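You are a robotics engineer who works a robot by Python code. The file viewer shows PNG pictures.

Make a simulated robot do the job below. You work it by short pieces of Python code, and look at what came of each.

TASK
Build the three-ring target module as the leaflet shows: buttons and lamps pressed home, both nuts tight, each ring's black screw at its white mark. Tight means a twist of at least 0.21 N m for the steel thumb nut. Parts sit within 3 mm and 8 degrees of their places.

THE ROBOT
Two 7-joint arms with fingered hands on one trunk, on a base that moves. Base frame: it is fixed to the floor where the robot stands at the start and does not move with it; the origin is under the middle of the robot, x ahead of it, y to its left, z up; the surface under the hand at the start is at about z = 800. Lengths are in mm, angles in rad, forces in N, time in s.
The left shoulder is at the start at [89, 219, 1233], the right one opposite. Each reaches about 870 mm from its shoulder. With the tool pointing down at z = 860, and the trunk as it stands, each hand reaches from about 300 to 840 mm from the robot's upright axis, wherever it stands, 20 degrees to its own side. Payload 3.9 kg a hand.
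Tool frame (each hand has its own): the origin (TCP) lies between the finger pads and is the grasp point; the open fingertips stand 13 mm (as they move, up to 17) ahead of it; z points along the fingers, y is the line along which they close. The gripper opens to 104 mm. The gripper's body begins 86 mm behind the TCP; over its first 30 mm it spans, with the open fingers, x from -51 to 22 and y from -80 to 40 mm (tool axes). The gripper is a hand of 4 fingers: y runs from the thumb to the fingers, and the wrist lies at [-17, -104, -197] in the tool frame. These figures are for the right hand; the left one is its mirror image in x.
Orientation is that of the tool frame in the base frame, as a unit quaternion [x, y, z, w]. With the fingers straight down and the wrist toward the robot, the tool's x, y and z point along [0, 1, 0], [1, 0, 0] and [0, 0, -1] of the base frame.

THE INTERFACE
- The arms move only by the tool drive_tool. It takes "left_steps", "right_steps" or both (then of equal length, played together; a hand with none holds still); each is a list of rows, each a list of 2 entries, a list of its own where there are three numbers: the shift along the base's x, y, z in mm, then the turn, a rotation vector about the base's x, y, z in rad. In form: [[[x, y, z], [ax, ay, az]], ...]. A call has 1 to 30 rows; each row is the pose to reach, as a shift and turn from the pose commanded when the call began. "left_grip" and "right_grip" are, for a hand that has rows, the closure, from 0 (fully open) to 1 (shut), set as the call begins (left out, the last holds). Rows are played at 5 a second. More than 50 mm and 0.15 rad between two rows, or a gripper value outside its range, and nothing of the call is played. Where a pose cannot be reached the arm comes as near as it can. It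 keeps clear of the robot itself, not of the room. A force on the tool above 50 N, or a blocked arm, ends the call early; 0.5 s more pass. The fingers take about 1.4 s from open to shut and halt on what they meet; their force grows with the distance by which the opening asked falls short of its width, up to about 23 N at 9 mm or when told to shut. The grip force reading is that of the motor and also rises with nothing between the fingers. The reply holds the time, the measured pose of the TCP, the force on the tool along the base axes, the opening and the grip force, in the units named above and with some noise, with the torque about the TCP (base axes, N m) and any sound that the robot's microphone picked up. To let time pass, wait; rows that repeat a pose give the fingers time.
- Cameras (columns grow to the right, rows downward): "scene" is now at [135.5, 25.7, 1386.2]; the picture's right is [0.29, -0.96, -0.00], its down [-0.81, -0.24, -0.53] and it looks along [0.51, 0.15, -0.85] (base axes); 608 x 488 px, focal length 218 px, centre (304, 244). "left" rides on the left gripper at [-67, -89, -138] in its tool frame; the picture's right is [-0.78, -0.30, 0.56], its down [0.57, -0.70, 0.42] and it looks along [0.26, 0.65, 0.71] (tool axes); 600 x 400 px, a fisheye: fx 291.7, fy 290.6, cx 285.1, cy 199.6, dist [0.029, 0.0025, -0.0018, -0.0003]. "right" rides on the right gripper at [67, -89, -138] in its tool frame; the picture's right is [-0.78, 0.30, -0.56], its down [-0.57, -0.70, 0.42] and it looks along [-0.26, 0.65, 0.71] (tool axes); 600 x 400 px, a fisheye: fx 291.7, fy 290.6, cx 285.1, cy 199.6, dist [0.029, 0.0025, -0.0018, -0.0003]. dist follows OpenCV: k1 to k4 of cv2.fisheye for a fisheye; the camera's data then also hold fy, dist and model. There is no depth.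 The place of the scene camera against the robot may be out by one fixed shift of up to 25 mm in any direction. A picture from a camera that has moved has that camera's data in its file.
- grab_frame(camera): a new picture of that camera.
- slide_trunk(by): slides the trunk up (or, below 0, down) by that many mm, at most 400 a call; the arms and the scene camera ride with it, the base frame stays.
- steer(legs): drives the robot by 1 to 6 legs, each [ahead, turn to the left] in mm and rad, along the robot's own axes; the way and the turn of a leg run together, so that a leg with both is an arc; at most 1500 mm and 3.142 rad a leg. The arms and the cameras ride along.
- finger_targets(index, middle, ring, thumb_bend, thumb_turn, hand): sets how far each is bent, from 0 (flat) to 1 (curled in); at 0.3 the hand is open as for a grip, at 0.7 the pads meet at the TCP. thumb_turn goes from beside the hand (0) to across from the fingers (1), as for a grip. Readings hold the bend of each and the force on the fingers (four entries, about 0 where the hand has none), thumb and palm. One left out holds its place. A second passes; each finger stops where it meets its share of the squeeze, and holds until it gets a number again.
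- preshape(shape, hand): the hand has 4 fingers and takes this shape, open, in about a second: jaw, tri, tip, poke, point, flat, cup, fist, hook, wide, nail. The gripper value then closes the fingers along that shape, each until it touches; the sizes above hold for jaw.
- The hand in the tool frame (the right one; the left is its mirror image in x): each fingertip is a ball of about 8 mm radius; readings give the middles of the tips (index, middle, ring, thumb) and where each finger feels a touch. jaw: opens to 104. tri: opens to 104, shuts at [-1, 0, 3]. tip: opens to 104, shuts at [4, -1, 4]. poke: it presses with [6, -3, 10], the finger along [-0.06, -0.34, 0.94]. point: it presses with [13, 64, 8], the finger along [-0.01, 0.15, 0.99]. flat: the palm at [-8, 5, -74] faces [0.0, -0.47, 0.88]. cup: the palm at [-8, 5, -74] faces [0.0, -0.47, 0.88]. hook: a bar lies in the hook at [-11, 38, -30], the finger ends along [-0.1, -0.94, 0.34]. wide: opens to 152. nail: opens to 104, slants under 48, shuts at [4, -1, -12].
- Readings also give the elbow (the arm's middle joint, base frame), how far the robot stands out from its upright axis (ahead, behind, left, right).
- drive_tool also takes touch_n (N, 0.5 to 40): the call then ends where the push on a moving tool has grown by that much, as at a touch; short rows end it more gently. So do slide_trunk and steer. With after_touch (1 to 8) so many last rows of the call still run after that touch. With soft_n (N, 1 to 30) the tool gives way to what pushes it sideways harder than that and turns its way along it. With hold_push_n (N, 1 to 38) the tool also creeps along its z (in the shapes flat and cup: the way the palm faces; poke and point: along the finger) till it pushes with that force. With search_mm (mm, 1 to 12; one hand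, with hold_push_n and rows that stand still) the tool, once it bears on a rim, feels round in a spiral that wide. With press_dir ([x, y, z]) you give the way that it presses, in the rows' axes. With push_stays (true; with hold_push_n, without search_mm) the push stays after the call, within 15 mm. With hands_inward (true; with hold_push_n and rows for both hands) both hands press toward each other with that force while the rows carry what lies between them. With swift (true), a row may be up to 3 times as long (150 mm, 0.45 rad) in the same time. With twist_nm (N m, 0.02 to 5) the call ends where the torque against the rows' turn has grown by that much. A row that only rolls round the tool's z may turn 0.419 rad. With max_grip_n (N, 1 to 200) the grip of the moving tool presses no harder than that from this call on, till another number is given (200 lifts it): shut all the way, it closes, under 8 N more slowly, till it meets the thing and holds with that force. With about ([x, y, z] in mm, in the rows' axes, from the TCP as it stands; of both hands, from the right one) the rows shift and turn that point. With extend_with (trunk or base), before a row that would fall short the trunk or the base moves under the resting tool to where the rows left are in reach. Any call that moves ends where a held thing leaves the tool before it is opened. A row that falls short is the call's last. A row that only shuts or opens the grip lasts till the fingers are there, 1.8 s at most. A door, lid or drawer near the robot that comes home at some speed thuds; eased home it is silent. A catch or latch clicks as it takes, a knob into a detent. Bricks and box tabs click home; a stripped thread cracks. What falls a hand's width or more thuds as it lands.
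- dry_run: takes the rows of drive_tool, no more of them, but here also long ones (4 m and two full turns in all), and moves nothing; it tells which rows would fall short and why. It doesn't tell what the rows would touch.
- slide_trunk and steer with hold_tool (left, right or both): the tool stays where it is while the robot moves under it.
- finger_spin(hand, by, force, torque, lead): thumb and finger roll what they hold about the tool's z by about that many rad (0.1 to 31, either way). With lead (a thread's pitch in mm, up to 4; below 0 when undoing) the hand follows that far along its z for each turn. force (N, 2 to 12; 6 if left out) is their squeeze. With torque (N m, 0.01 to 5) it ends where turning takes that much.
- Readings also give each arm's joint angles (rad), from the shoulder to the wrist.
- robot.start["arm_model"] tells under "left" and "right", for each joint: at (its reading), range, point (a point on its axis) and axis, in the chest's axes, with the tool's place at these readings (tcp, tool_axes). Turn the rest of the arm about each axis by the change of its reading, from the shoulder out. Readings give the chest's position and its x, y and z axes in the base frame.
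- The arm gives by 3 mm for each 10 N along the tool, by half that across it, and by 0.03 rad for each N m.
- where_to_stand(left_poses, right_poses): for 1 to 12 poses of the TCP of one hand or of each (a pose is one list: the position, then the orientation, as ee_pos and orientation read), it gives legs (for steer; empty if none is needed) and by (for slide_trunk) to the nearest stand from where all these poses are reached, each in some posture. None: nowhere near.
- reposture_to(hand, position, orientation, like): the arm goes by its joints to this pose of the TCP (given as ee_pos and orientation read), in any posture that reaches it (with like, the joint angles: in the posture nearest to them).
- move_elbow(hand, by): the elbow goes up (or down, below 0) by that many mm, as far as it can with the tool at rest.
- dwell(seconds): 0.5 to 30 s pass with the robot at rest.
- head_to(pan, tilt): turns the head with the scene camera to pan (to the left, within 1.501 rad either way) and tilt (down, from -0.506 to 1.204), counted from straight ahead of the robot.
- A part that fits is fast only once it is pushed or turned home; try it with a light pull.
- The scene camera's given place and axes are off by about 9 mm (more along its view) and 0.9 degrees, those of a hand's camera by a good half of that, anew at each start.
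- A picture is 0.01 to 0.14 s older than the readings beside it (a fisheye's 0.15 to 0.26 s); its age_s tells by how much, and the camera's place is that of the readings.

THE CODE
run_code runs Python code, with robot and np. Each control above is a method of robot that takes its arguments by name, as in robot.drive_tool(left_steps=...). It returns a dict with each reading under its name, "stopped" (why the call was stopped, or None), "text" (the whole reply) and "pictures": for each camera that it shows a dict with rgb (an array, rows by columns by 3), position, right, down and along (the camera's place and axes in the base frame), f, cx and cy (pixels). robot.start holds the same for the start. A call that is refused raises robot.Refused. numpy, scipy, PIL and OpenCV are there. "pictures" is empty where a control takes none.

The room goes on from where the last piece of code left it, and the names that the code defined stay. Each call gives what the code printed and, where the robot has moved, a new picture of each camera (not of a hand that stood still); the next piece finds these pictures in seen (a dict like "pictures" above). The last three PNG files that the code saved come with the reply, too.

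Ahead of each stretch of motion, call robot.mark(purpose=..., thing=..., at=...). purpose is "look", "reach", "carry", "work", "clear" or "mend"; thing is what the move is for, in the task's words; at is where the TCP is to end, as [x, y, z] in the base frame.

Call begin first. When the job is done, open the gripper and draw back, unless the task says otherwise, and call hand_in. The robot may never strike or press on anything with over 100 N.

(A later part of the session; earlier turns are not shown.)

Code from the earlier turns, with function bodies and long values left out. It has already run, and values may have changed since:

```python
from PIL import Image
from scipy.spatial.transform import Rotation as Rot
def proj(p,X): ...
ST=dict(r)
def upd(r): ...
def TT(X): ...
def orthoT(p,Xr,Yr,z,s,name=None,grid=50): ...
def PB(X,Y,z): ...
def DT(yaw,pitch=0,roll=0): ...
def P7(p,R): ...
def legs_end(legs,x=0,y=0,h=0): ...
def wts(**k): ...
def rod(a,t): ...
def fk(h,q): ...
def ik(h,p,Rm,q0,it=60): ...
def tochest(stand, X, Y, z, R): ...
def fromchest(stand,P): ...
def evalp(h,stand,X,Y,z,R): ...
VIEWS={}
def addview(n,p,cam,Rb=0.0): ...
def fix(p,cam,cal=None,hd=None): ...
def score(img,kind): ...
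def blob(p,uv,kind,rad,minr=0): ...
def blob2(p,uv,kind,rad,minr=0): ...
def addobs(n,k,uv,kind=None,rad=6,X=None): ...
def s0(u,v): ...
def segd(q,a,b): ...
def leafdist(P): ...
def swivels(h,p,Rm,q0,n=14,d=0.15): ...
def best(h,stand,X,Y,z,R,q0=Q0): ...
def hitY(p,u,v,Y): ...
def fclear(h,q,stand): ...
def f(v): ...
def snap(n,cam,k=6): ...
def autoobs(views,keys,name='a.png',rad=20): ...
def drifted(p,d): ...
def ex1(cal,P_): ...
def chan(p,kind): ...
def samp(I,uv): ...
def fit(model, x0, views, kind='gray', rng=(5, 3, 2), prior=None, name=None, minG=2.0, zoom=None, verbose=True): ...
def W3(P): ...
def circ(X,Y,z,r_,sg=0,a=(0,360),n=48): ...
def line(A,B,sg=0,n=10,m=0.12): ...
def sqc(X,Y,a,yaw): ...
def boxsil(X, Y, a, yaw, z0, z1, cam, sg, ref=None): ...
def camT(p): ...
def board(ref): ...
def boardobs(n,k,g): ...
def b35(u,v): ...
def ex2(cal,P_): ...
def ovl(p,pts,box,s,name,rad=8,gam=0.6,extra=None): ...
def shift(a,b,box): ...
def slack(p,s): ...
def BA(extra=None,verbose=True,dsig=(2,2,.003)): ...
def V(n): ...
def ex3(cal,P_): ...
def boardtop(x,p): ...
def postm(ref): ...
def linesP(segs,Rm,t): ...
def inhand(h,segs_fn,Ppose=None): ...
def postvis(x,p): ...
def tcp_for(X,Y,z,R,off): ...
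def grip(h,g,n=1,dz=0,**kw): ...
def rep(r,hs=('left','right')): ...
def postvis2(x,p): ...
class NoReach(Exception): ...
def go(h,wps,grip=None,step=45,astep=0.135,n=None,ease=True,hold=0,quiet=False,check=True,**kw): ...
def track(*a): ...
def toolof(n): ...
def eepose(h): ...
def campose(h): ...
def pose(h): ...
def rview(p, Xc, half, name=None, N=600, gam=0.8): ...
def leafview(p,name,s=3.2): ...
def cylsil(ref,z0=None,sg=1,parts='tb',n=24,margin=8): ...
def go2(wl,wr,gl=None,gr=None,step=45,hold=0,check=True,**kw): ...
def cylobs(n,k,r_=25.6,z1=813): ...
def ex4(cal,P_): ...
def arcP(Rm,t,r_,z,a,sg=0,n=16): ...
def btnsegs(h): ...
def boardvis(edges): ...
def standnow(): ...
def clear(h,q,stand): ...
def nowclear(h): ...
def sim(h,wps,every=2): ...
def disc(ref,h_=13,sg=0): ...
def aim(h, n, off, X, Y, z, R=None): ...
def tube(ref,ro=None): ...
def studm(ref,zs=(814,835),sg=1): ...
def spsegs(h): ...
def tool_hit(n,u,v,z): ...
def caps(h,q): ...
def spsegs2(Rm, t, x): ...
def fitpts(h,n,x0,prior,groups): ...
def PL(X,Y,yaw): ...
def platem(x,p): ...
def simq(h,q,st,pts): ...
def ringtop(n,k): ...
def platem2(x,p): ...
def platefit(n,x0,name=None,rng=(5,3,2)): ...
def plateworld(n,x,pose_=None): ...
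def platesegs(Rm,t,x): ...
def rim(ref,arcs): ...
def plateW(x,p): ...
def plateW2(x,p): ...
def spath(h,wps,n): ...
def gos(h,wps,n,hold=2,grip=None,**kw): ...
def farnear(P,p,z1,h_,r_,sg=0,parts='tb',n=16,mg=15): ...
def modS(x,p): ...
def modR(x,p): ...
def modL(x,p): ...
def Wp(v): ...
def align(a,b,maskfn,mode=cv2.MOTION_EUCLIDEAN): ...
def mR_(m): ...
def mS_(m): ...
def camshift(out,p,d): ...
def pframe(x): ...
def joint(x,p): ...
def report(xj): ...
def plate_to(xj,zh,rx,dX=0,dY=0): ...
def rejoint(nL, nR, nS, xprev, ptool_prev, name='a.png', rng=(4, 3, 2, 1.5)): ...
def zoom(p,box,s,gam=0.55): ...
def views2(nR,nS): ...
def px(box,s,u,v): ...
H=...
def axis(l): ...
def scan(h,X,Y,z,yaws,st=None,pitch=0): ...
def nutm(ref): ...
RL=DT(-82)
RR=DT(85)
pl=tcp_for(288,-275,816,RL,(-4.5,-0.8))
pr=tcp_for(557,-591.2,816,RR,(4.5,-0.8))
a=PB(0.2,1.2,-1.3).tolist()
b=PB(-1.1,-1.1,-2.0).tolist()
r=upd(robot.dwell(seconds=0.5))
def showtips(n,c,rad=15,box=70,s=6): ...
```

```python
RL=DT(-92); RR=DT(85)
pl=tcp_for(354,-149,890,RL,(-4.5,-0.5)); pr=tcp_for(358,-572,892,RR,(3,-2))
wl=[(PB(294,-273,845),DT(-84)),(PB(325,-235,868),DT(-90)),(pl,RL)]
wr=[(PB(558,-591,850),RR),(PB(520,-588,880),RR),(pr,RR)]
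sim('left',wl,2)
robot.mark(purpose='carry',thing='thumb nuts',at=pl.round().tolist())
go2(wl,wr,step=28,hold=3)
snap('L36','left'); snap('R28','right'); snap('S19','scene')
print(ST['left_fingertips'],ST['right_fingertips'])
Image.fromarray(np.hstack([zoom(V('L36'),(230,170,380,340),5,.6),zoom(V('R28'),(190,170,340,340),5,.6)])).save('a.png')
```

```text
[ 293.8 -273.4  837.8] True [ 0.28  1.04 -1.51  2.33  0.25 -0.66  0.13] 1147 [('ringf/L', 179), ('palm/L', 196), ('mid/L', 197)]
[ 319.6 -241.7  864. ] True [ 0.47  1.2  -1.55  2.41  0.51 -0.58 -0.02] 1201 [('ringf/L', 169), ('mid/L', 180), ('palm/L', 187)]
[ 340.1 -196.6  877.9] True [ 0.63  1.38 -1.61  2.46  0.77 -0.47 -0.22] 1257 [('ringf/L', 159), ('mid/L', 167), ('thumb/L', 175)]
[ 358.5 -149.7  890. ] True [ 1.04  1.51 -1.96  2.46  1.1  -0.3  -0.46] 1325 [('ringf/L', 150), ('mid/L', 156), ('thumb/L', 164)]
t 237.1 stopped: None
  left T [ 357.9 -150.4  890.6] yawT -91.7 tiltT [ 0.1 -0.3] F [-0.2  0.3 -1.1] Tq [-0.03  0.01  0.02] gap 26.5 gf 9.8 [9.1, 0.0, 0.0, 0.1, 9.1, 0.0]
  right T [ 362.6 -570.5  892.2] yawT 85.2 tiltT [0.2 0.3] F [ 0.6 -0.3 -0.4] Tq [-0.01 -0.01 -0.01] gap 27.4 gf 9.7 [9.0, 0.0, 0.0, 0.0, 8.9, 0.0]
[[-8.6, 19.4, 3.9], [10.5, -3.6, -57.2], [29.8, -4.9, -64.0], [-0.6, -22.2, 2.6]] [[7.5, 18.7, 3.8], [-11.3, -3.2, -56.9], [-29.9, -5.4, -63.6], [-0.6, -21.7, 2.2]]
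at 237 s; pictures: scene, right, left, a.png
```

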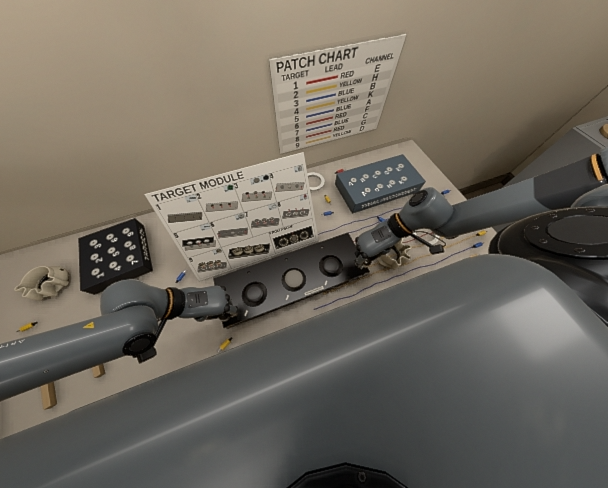

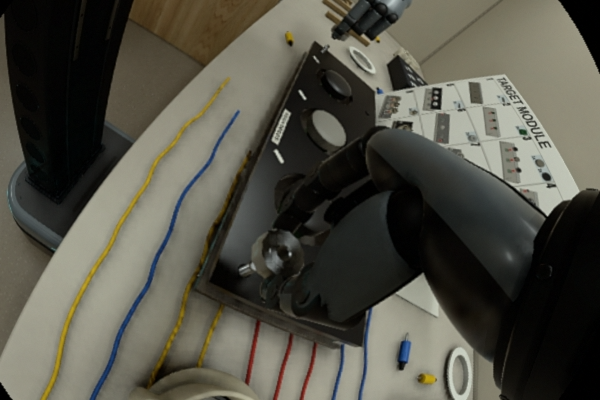

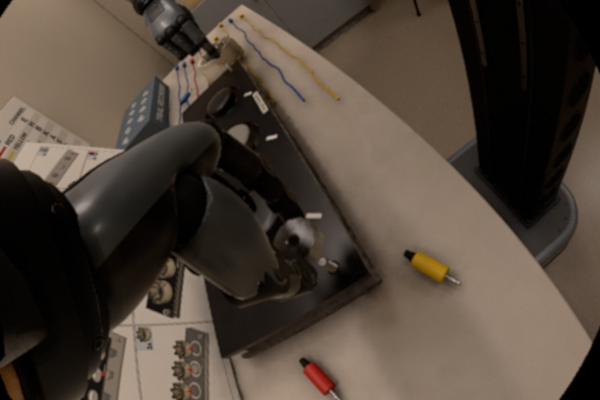

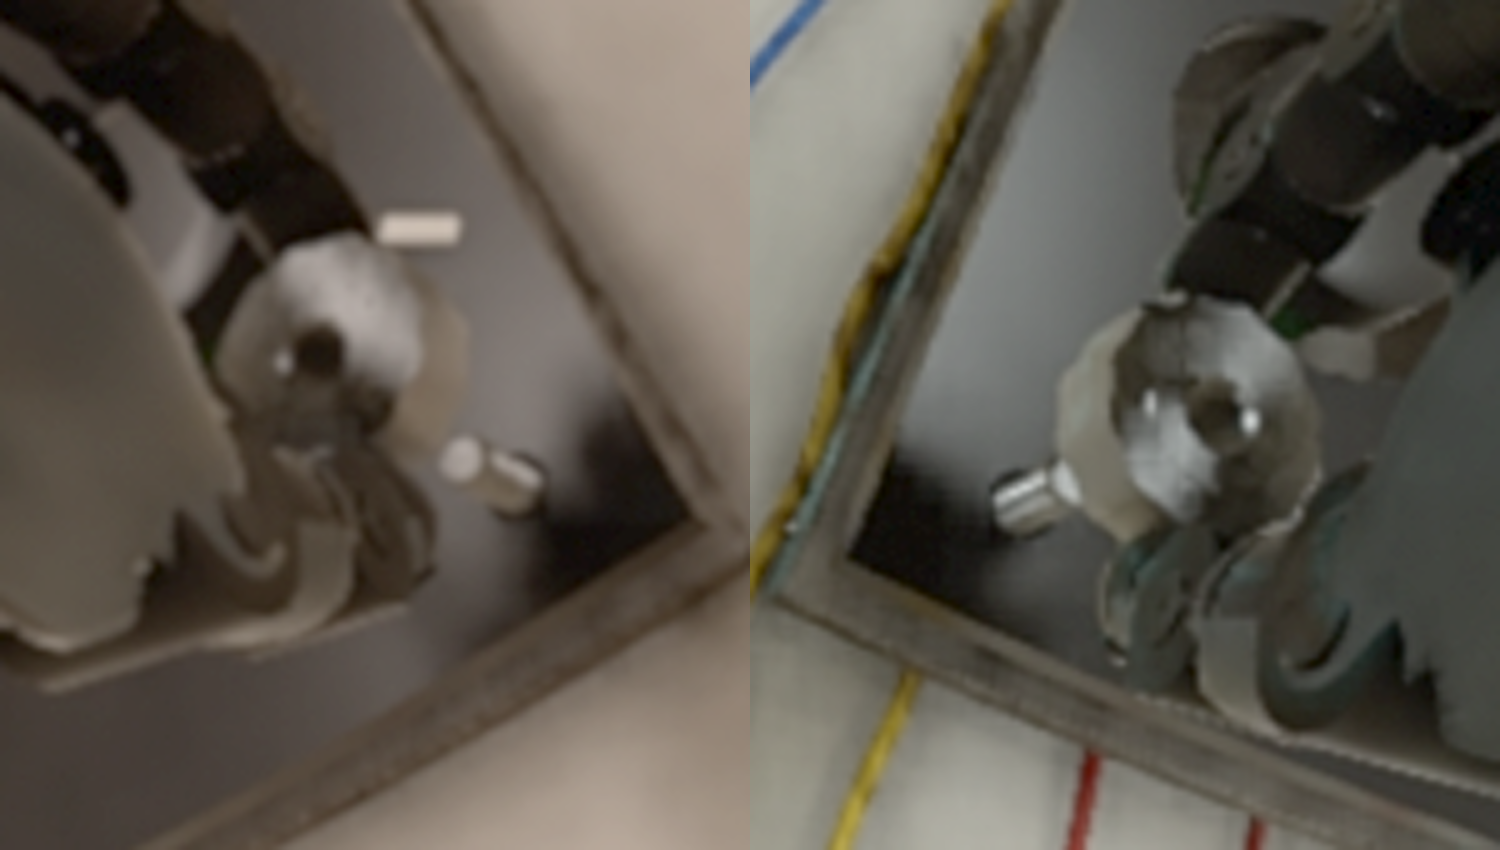

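```python
def studfit(n,ref,name=None):
    def m(x,p):
        X,Y,r_,zt=x; c=camT(p); a=np.degrees(np.arctan2(c[1]-ref[1],c[0]-ref[0])); u=np.array([-np.sin(np.radians(a)),np.cos(np.radians(a))])*r_
        return [circ(X,Y,840,r_,0,(a-75,a+75),12),line([X+u[0],Y+u[1],842],[X+u[0],Y+u[1],853],0,m=0),line([X-u[0],Y-u[1],853],[X-u[0],Y-u[1],842],0,m=0),circ(X,Y,zt,r_,0,(a-70,a+70),10)]
    return fit(m,[ref[0],ref[1],3.8,856.5],[V(n)],'gray',prior=[3,3,.3,1],rng=(2.5,1.5),minG=1.5,name=name,zoom=16)
def nuthand(n,ref,ztop,name=None):
    p0,R0_=toolof(n); c=R0_.inv().apply(V(n)['position']-p0); a=np.degrees(np.arctan2(c[1]-ref[1],c[0]-ref[0])); h=VIEWS[n]['cam']
    def m(x,p):
        Rm=R0_*Rot.from_rotvec(np.radians([x[4],x[5],0])); t=p0+R0_.apply(x[:3]); sg=1 if h=='right' else -1
        f=(a+sg*95,a+sg*235) ; b=(a-sg*5,a+sg*85)
        return [arcP(Rm,t,x[3],0,(min(f),max(f)),0,18),arcP(Rm,t,x[3],14,(min(b),max(b)),0,12),arcP(Rm,t,4.6,0,(0,340),0,16),arcP(Rm,t,x[3],0,(min(b),max(b)),0,12)]
    return fit(m,[ref[0],ref[1],ztop,15.2,0,0],[V(n)],'gray',prior=[2,2,.5,.4,2,2],rng=(3,2),minG=1,name=name,zoom=9)
print(H(V('L36'),(230+461/5,170+460/5),857),H(V('L36'),(230+517/5,170+488/5),840),H(V('R28'),(190+(1020-750)/5,170+503/5),840))
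sL=studfit('L36',H(V('L36'),(230+517/5-.4,170+488/5-.4),840),'a.png'); sR=studfit('R28',H(V('R28'),(190+270/5-.4,170+503/5-.4),840),'b.png')
nL=nuthand('L36',(-4.6,-1.3),-2,'c.png'); nR=nuthand('R28',(3.5,-1.4),-0.5,'d.png')
Image.fromarray(np.vstack([np.hstack([np.array(Image.open(f)) for f in r_]) for r_ in(('a.png','b.png'),('c.png','d.png'))])).save('e.png')
import os
for f in 'abcd': os.remove(f+'.png')
for n,x,s in(('L36',nL,sL),('R28',nR,sR)):
    p0,R0_=toolof(n); print(n,'nut',TT(p0+R0_.apply(x[:3])),'stud',s.round(1),'tcp',TT(p0),TT(pose(VIEWS[n]['cam'])[0]))
```

```text
[ 353.5 -143.9  857. ] [ 353.  -143.7  840. ] [ 360.4 -570.   840. ]
fit [ 353.33 -144.22    3.45  858.42] n [39] med 0.18
fit [ 359.77 -571.24    3.36  858.2 ] n [41] med 0.18
fit [-5.06 -1.37 -1.99 15.08  0.32 -0.7 ] n [55] med 0.28
fit [ 3.06 -1.67 -0.52 14.87 -0.33  0.62] n [56] med 0.3
L36 nut [ 353.5 -149.4  891.9] stud [ 353.3 -144.2    3.4  858.4] tcp [ 358.5 -150.9  889.9] [ 357.9 -150.4  890.6]
R28 nut [ 360.  -572.2  893. ] stud [ 359.8 -571.2    3.4  858.2] tcp [ 363.2 -570.8  892.5] [ 362.6 -570.5  892.2]
at 237 s; pictures: e.png
```

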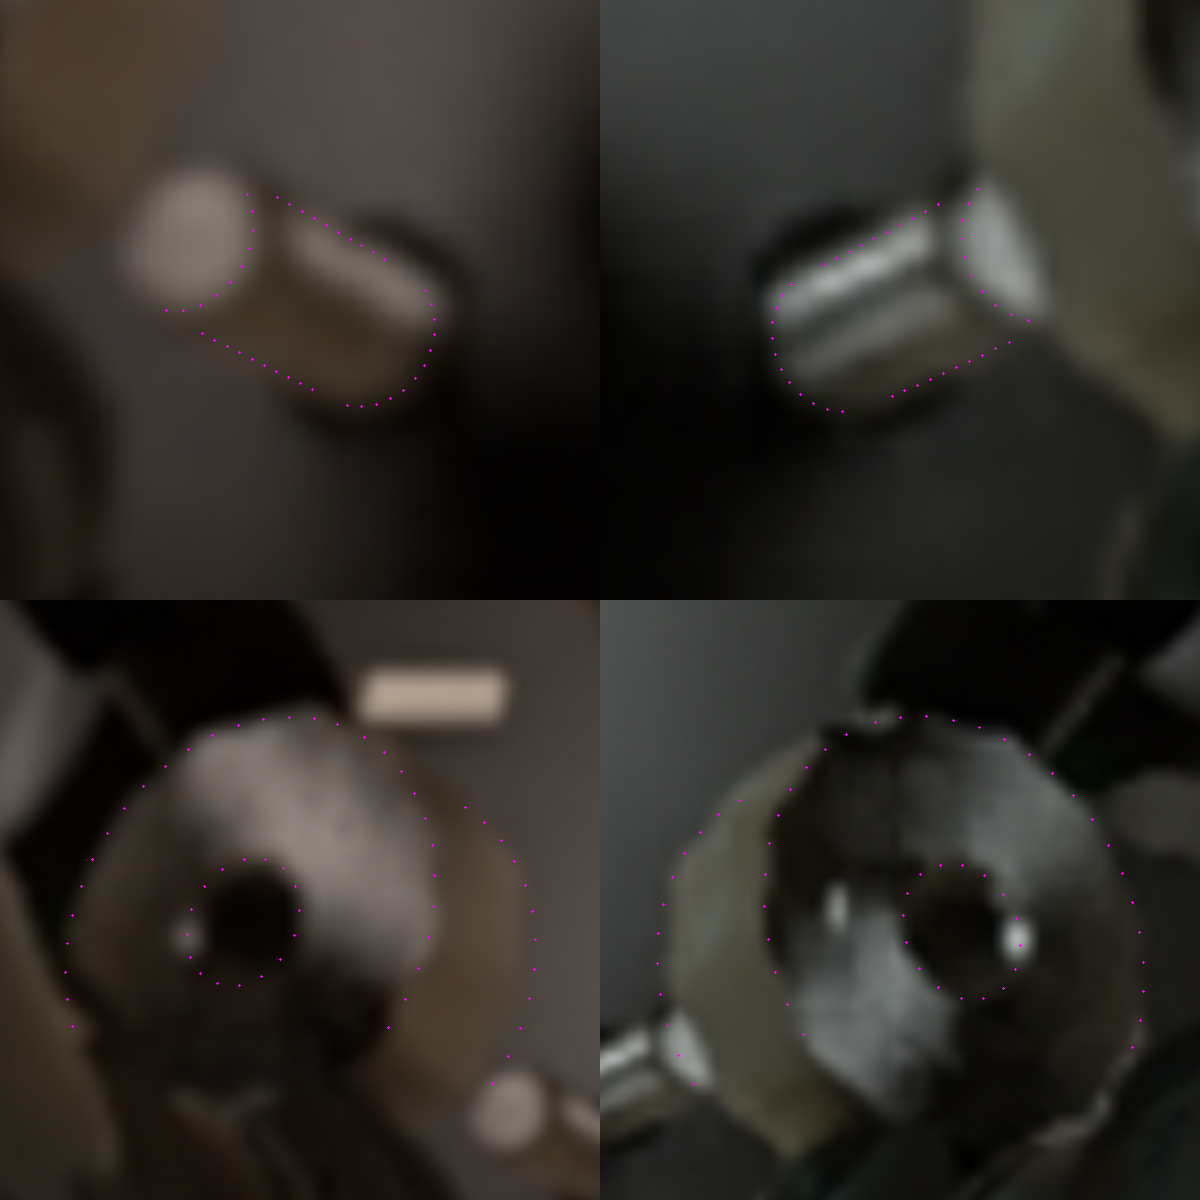

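```python
pL,RL=pose('left'); pR,RR=pose('right')
tl=pL+PB(-0.2,5.2,0); tl[2]=pL[2]-15; tr=pR+PB(0,1.2,0); tr[2]=pR[2]-15.5
robot.mark(purpose='carry',thing='thumb nuts',at=(tr+[0,0,-8]).round().tolist())
go2([(tl+[0,0,6],DT(-92)),(tl,DT(-92))],[(tr+[0,0,6],DT(85)),(tr,DT(85))],step=8,hold=1)
def down(h,d,touch=2.5,n=None,hold=0):
    n=n or int(np.ceil(d/1.5)); rows=[[[0,0,-d*(i+1)/n],[0,0,0]] for i in range(n)]; rows+=[rows[-1]]*hold
    r=upd(robot.drive_tool(**{h+'_steps':rows},touch_n=touch)); rep(r,(h,)); return r
down('right',16)
print(ST['right_fingertips'],ST['right_touch'])
r=upd(robot.dwell(seconds=0.5)); rep(r)
snap('R29','right'); snap('L37','left')
Image.fromarray(np.hstack([zoom(V('L37'),(230,170,380,340),5,.6),zoom(V('R29'),(190,170,340,340),5,.6)])).save('a.png')
```

```text
t 238.2 stopped: None
  left T [ 358.2 -144.3  875.4] yawT -92.4 tiltT [-0.1  0.4] F [ 0.5 -0.2 -1.1] Tq [-0.03  0.03 -0.04] gap 26.5 gf 10.1 [9.0, 0.0, 0.0, 0.0, 9.1, 0.0]
  right T [ 361.  -570.2  875.3] yawT 85.2 tiltT [-0.1 -0.2] F [-0.2 -0.4 -0.7] Tq [-0.03  0.01 -0.03] gap 27.4 gf 10.0 [9.0, 0.0, 0.0, 0.0, 8.9, 0.0]
t 240.9 stopped: None
  right T [ 362.9 -569.6  860. ] yawT 85.2 tiltT [-0.1 -0.2] F [-0.3  1.2 -0.5] Tq [-0.03 -0.    0.01] gap 27.4 gf 10.2 [9.8, 0.0, 0.0, 0.0, 8.7, 0.1]
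[[7.5, 18.7, 3.8], [-11.3, -3.2, -56.9], [-29.9, -5.4, -63.6], [0.1, -21.7, 1.7]] [[8.1, 13.3, 4.3], None, None, [-0.1, -16.2, 1.9]]
t 241.4 stopped: None
  left T [ 358.1 -144.1  875.5] yawT -92.3 tiltT [-0.1  0.4] F [-0.  -0.4 -0.2] Tq [ 0.02 -0.02  0.02] gap 26.5 gf 10.1 [9.2, 0.1, 0.1, 0.0, 9.3, 0.0]
  right T [ 363.2 -569.6  860.1] yawT 85.2 tiltT [-0.1 -0.2] F [ 1.   1.2 -0.7] Tq [ 0.02 -0.03  0.  ] gap 26.7 gf 10.3 [9.5, 0.1, 0.0, 0.1, 8.6, 0.0]
at 241 s; pictures: scene, right, left, a.png
```

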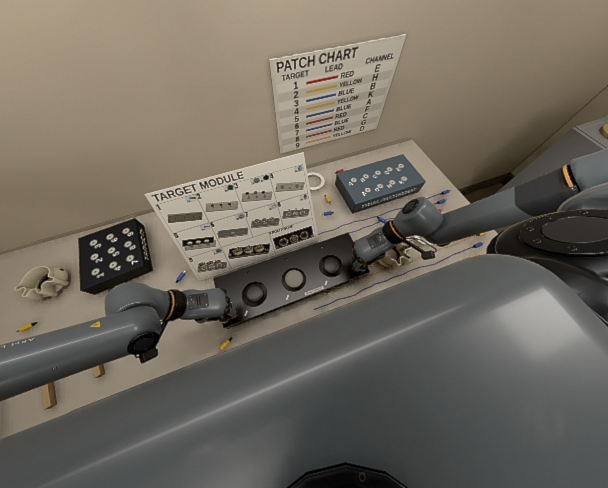

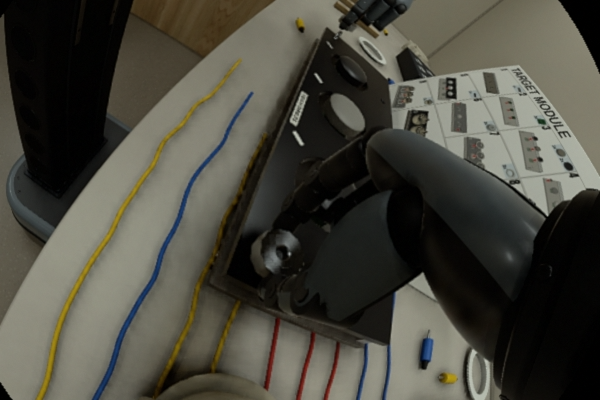

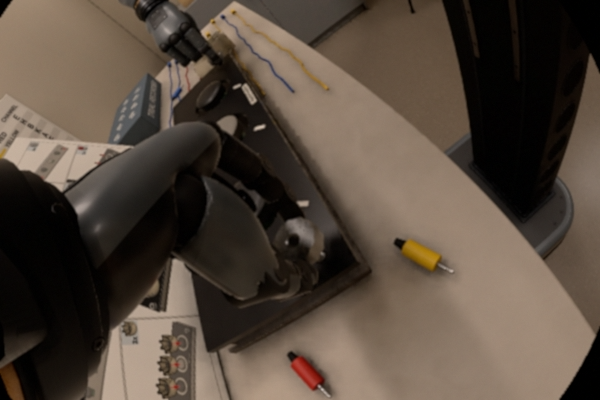

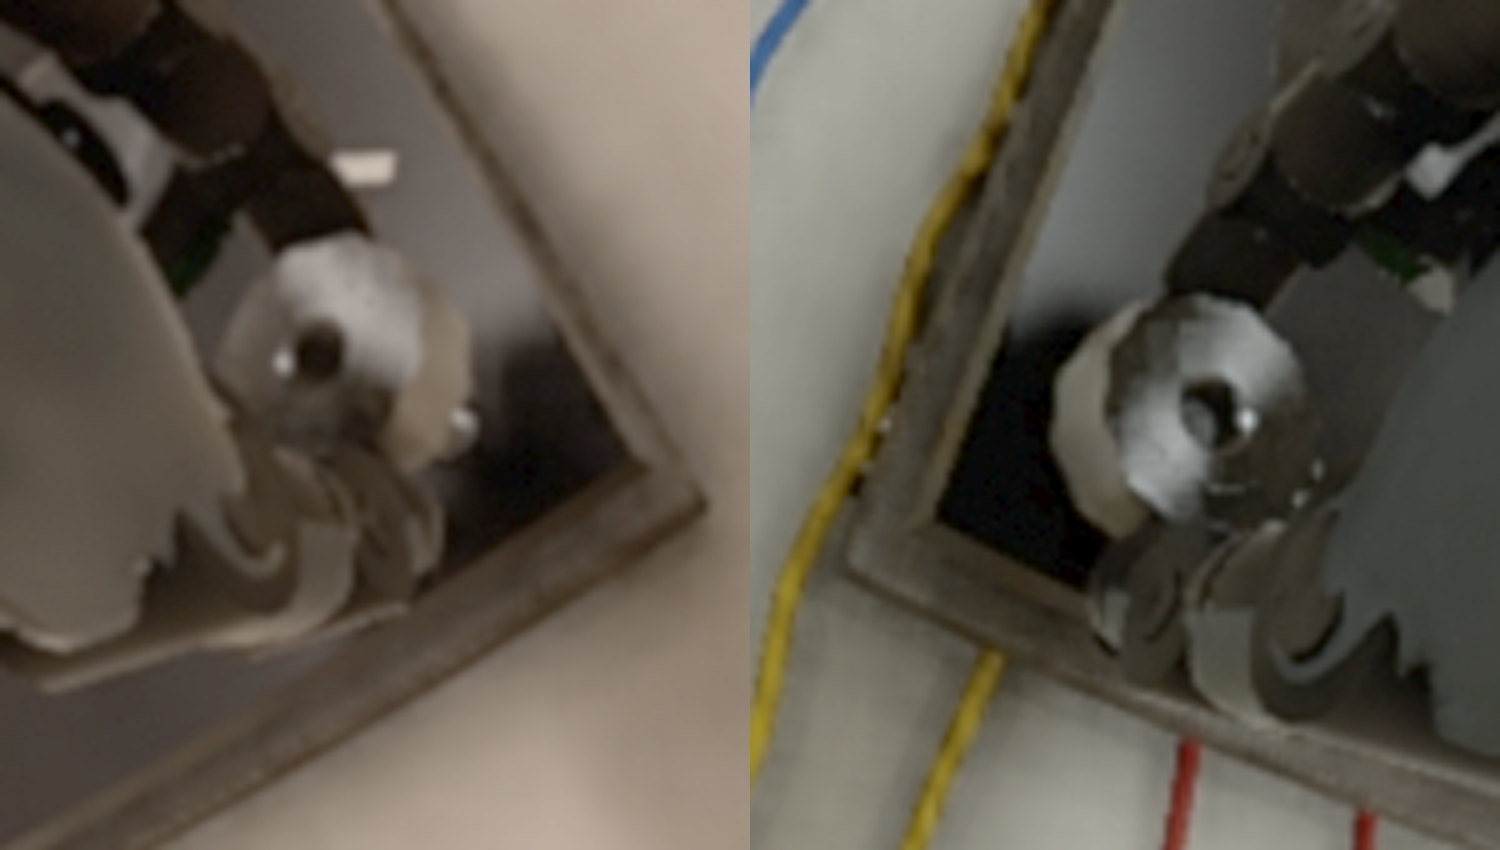

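```python
down('right',8,n=8)
robot.mark(purpose='carry',thing='thumb nuts',at=(pose('left')[0]+[0,0,-20]).round().tolist())
down('left',24,n=16)
r=upd(robot.dwell(seconds=0.5)); rep(r)
print(ST['left_fingertips'],ST['right_fingertips'])
snap('R30','right'); snap('L38','left')
Image.fromarray(np.hstack([zoom(V('L38'),(230,170,380,340),5,.6),zoom(V('R30'),(190,170,340,340),5,.6)])).save('a.png')
```

```text
t 242.5 stopped: stopped in row 3 (right hand): the force on the tool changed by as much as was asked; the commanded pose now lies on the row's line, as far along as the tool got
  right T [ 362.5 -568.7  859.7] yawT 85.2 tiltT [-0.  -0.2] F [ 2.1  1.6 -2.1] Tq [ 0.    0.   -0.02] gap 26.4 gf 10.1 [9.9, 0.0, 0.0, 0.0, 8.2, 0.1]
t 244.5 stopped: stopped in row 8 (left hand): the force on the tool changed by as much as was asked; the commanded pose now lies on the row's line, as far along as the tool got
  left T [ 357.4 -145.4  868.7] yawT -92.3 tiltT [-0.1  0.3] F [-0.1  0.3  0.7] Tq [-0.01 -0.01 -0.03] gap 26.9 gf 10.0 [9.9, 0.1, 0.0, 0.0, 9.7, 0.0]
t 245.0 stopped: None
  left T [ 357.4 -145.4  868.7] yawT -92.3 tiltT [-0.1  0.3] F [-2.3 -0.4  0.2] Tq [-0.   -0.01 -0.01] gap 26.9 gf 9.8 [10.1, 0.0, 0.0, 0.0, 9.6, 0.1]
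  right T [ 362.5 -568.6  859.4] yawT 85.2 tiltT [-0.1 -0.1] F [ 1.6  0.7 -0.9] Tq [ 0.01 -0.01 -0.07] gap 26.8 gf 9.9 [9.6, 0.0, 0.0, 0.0, 8.6, 0.1]
[[-8.2, 18.4, 4.5], [11.8, -2.0, -56.4], [29.5, -4.1, -63.2], [-0.2, -21.9, 3.4]] [[7.5, 18.7, 3.8], [-11.3, -3.2, -56.9], [-30.5, -4.1, -63.8], [0.5, -22.3, 3.0]]
at 245 s; pictures: scene, left, a.png
```

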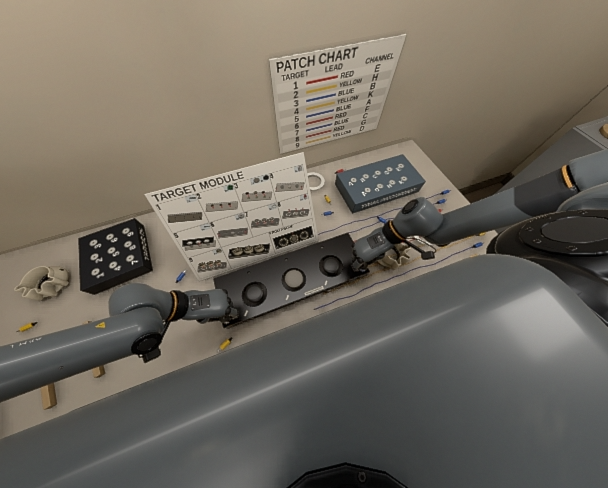

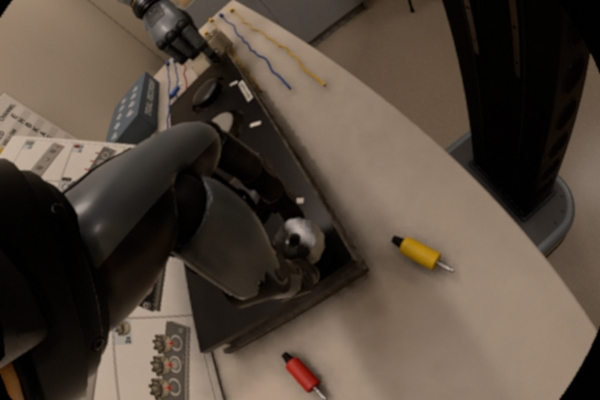

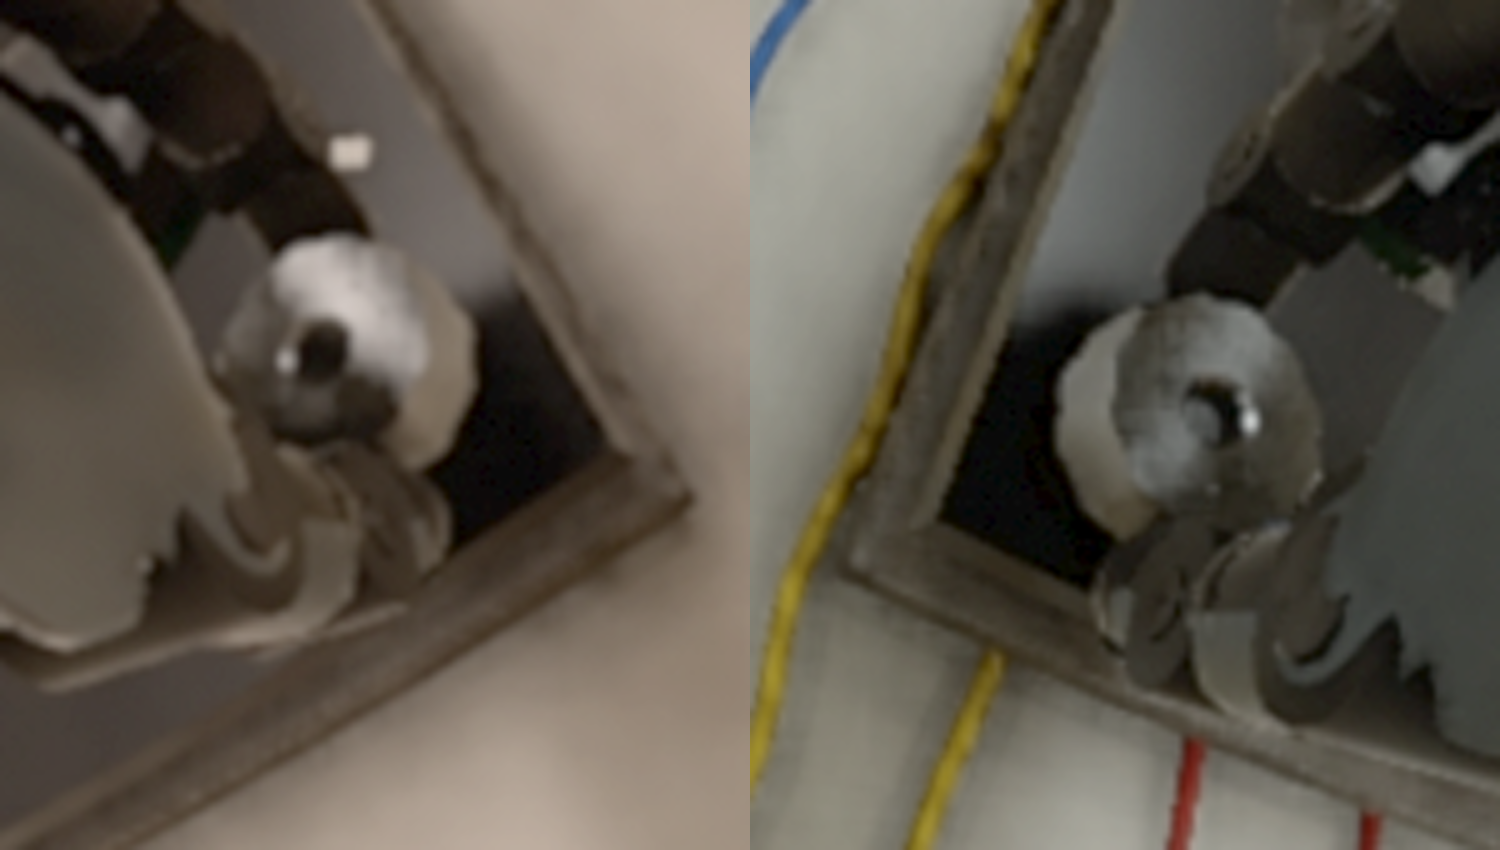

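```python
rows=[[PB(-1.1,-0.2,-0.3).round(2).tolist(),[0,0,0]]]+[[PB(-1.1,-0.2,-z).round(2).tolist(),[0,0,0]] for z in np.arange(1.5,15.1,1.5)]
r=upd(robot.drive_tool(left_steps=rows,touch_n=4)); rep(r,('left',))
r=upd(robot.dwell(seconds=0.5)); rep(r); print(ST['left_mean force'],ST['right_mean force'])
snap('R31','right'); snap('L39','left')
Image.fromarray(np.hstack([zoom(V('L39'),(230,170,380,340),5,.6),zoom(V('R31'),(190,170,340,340),5,.6)])).save('a.png')
```

```text
t 246.6 stopped: stopped in row 6 (left hand): the force on the tool changed by as much as was asked; the commanded pose now lies on the row's line, as far along as the tool got
  left T [ 357.  -146.8  866.3] yawT -92.3 tiltT [-0.   0.4] F [ 1.2 -1.1  0.4] Tq [-0.04  0.    0.01] gap 26.9 gf 10.3 [10.1, 0.1, 0.1, 0.0, 9.2, 0.0]
t 247.1 stopped: None
  left T [ 357.  -146.8  866.3] yawT -92.3 tiltT [-0.   0.4] F [ 0.8 -0.3  0.1] Tq [-0.05  0.01 -0.02] gap 26.9 gf 10.3 [10.0, 0.0, 0.0, 0.0, 9.2, 0.1]
  right T [ 362.5 -568.7  859.4] yawT 85.2 tiltT [-0.1 -0.1] F [ 0.6  1.5 -1. ] Tq [ 0.01 -0.01 -0.01] gap 26.8 gf 10.0 [9.7, 0.0, 0.0, 0.0, 8.5, 0.0]
[1.04, -0.6, 0.2] [0.28, 0.98, -0.74]
at 247 s; pictures: scene, a.png
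```

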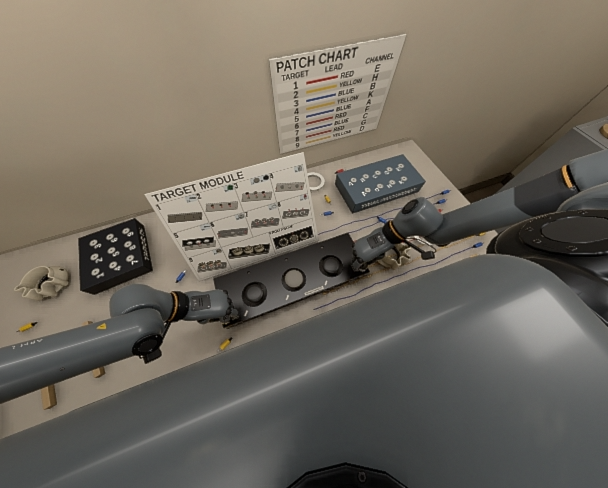

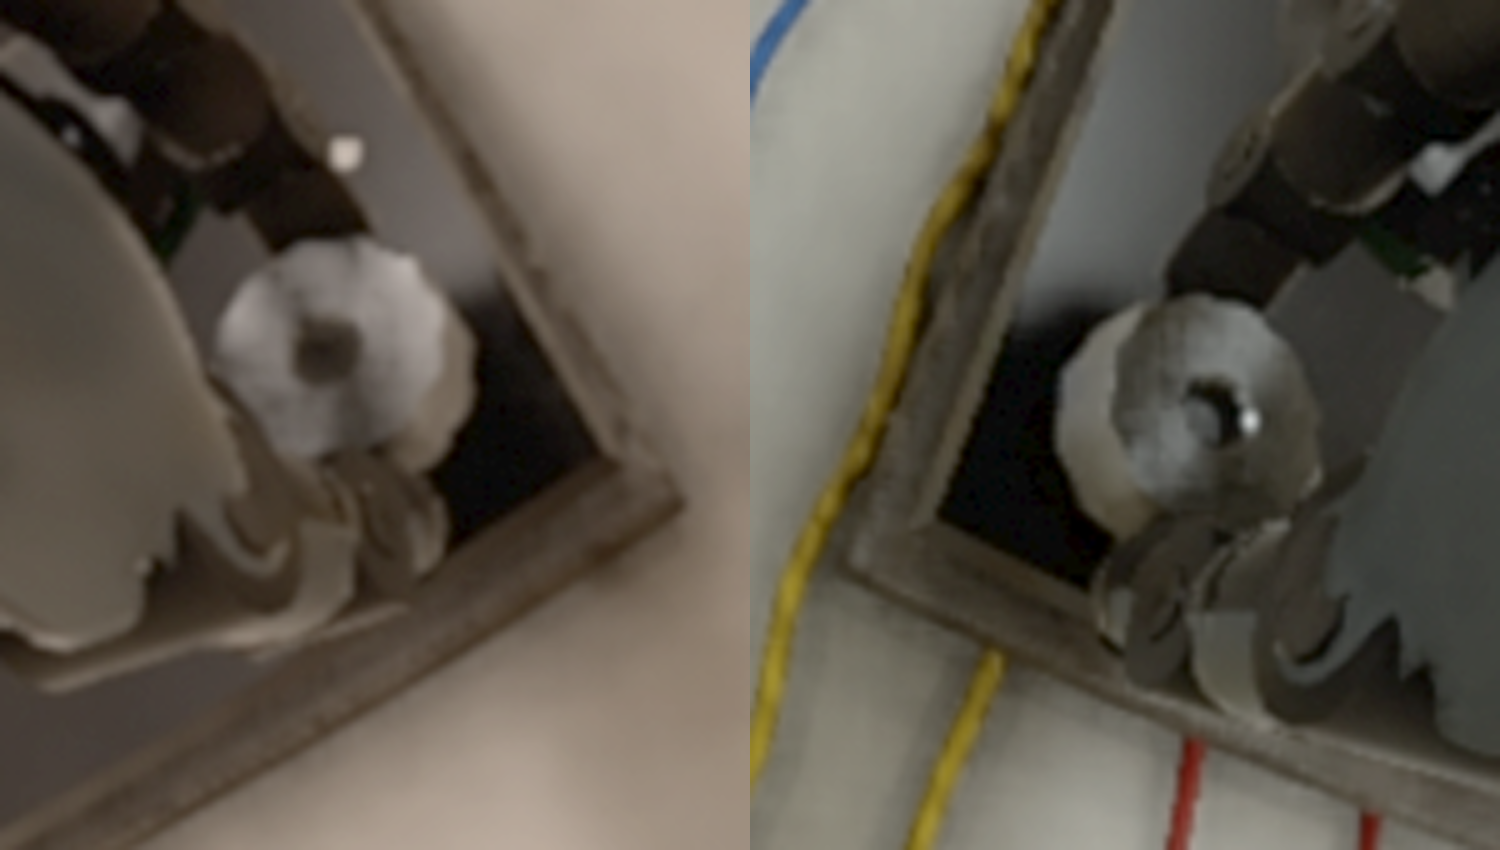

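```python
def nuthand2(n,x0,name=None,pr=(2,2,1,.3,10,15)):
    p0,R0_=toolof(n); c=R0_.inv().apply(V(n)['position']-p0); a=np.degrees(np.arctan2(c[1]-x0[1],c[0]-x0[0])); h=VIEWS[n]['cam']
    def m(x,p):
        Rm=R0_*Rot.from_rotvec(np.radians([x[4],x[5],0])); t=p0+R0_.apply(x[:3]+[0,0,6])-Rm.apply([0,0,6]); sg=1 if h=='right' else -1
        b=(a-sg*5,a+sg*85)
        return [arcP(Rm,t,x[3],0,(0,350),0,36),arcP(Rm,t,x[3],14,(min(b),max(b)),0,12),arcP(Rm,t,4.6,0,(0,340),0,16)]
    return fit(m,x0,[V(n)],'gray',prior=pr,rng=(4,3,2),minG=1.5,name=name,zoom=9)
xa=nuthand2('L38',[-5,-1.4,-2,15,0,0],'a.png'); xb=nuthand2('L39',[-5,-1.4,-2,15,0,10],'b.png')
def cornerfit(n,x0,name=None):
    def m(x,p):
        X,Y=x; P=PL(X,Y,0.5); return [line(P(2,0,840),P(55,0,840),0,m=0),line(P(0,-8,840),P(0,-75,840),0,m=0)]
    return fit(m,x0,[V(n)],'gray',prior=[3,3],rng=(2.5,2),minG=1,name=name,zoom=5)
cs={}
for n,uv in(('L36',(703,521)),('L37',(651,466)),('L38',(631,455)),('L39',(622,460))):
    c0=H(V(n),(230+uv[0]/5-.4,170+uv[1]/5-.4),840); c=cornerfit(n,c0[:2],'c.png'); p0,R0_=toolof(n); cs[n]=c
    print(n,'corner',c0,c.round(1),'tcp',TT(p0),'nut-corner',(TT(p0+R0_.apply([-5,-1.4,4]))[:2]-c).round(1))
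print('stud-corner',sL[:2]-cs['L36'])
```

```text
fit [-4.05  2.35  2.77 14.96 -5.02 -0.44] n [58] med 0.24
fit [-5.79 -1.12 -2.16 14.8  -7.73 10.21] n [59] med 0.25
fit [ 330.57 -125.16] n [18] med 0.23
L36 corner [ 331.3 -123.7  840. ] [ 330.6 -125.2] tcp [ 358.5 -150.9  889.9] nut-corner [ 22.9 -24.2]
fit [ 330.05 -121.49] n [16] med 0.16
L37 corner [ 330.7 -122.2  840. ] [ 330.1 -121.5] tcp [ 358.1 -145.3  874.5] nut-corner [ 23.1 -22.1]
fit [ 328.83 -123.91] n [9] med 0.07
L38 corner [ 329.5 -122.6  840. ] [ 328.8 -123.9] tcp [ 356.5 -145.2  868.6] nut-corner [ 22.8 -19.7]
fit [ 329.89 -125.6 ] n [11] med 0.21
L39 corner [ 330.6 -123.1  840. ] [ 329.9 -125.6] tcp [ 356.8 -147.1  865.5] nut-corner [ 22.  -19.9]
stud-corner [ 22.767 -19.06 ]
at 247 s; pictures: a.png, b.png, c.png
```

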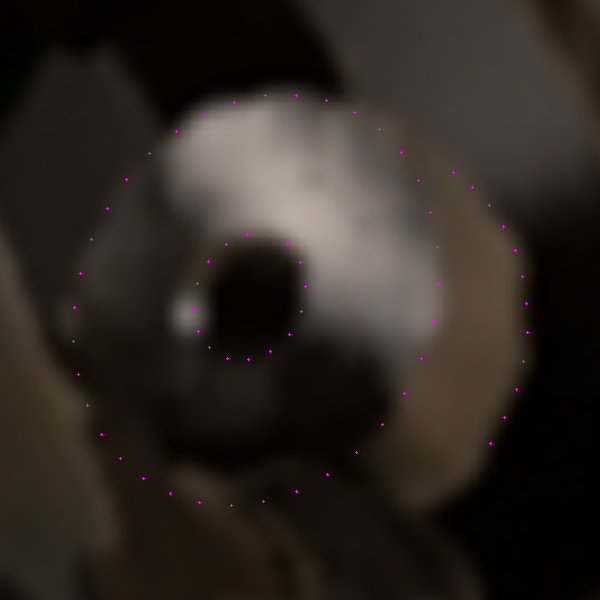

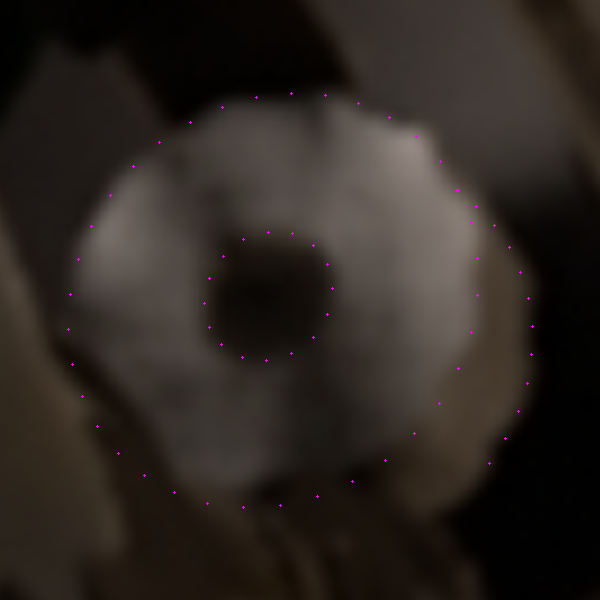

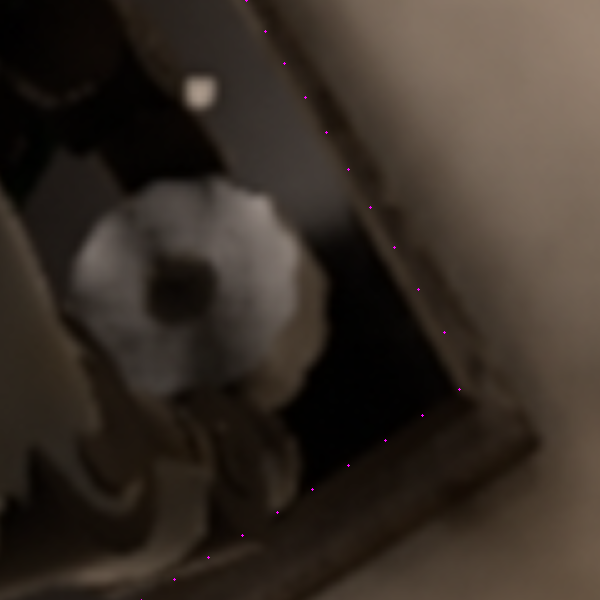

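```python
rows=[[PB(1.0,-0.6,0.3).round(2).tolist(),[0,0,0]],[PB(2.0,-1.3,0).round(2).tolist(),[0,0,0]]]+[[PB(2.0,-1.3,-z).round(2).tolist(),[0,0,0]] for z in np.arange(1,9.1,1)]
r=upd(robot.drive_tool(left_steps=rows,touch_n=3.5)); rep(r,('left',))
r=upd(robot.dwell(seconds=0.5)); rep(r); print(TT(ST['left_mean force']),TT(ST['right_mean force']))
snap('R32','right'); snap('L40','left')
xb=nuthand2('L40',[-5,-1.4,-2,15,-3,5],'b.png')
Image.fromarray(np.hstack([zoom(V('L40'),(230,170,380,340),5,.6),zoom(V('R32'),(320,0,380,68),12.5,.6)])).save('a.png')
```

```text
t 249.6 stopped: None
  left T [ 359.9 -146.5  859. ] yawT -92.3 tiltT [-0.1  0.3] F [ 1.2 -0.6 -0.1] Tq [-0.02 -0.05  0.  ] gap 26.9 gf 10.1 [10.2, 0.1, 0.1, 0.0, 9.1, 0.1]
t 250.1 stopped: None
  left T [ 359.8 -146.5  858.7] yawT -92.3 tiltT [-0.1  0.4] F [ 2.1 -2.   0.9] Tq [ 0.01 -0.03  0.02] gap 26.9 gf 10.3 [10.2, 0.0, 0.0, 0.0, 9.0, 0.0]
  right T [ 362.6 -568.7  859.4] yawT 85.2 tiltT [-0.1 -0.1] F [-0.1  0.9 -0.9] Tq [ 0.06 -0.03 -0.04] gap 26.9 gf 10.1 [9.8, 0.1, 0.1, 0.0, 8.5, 0.1]
[ 1.7 -1.7 -0. ] [ 0.2  1.4 -0.6]
fit [-3.49  2.28  2.41 15.15 -4.95  3.74] n [56] med 0.24
at 250 s; pictures: scene, left, b.png, a.png
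```

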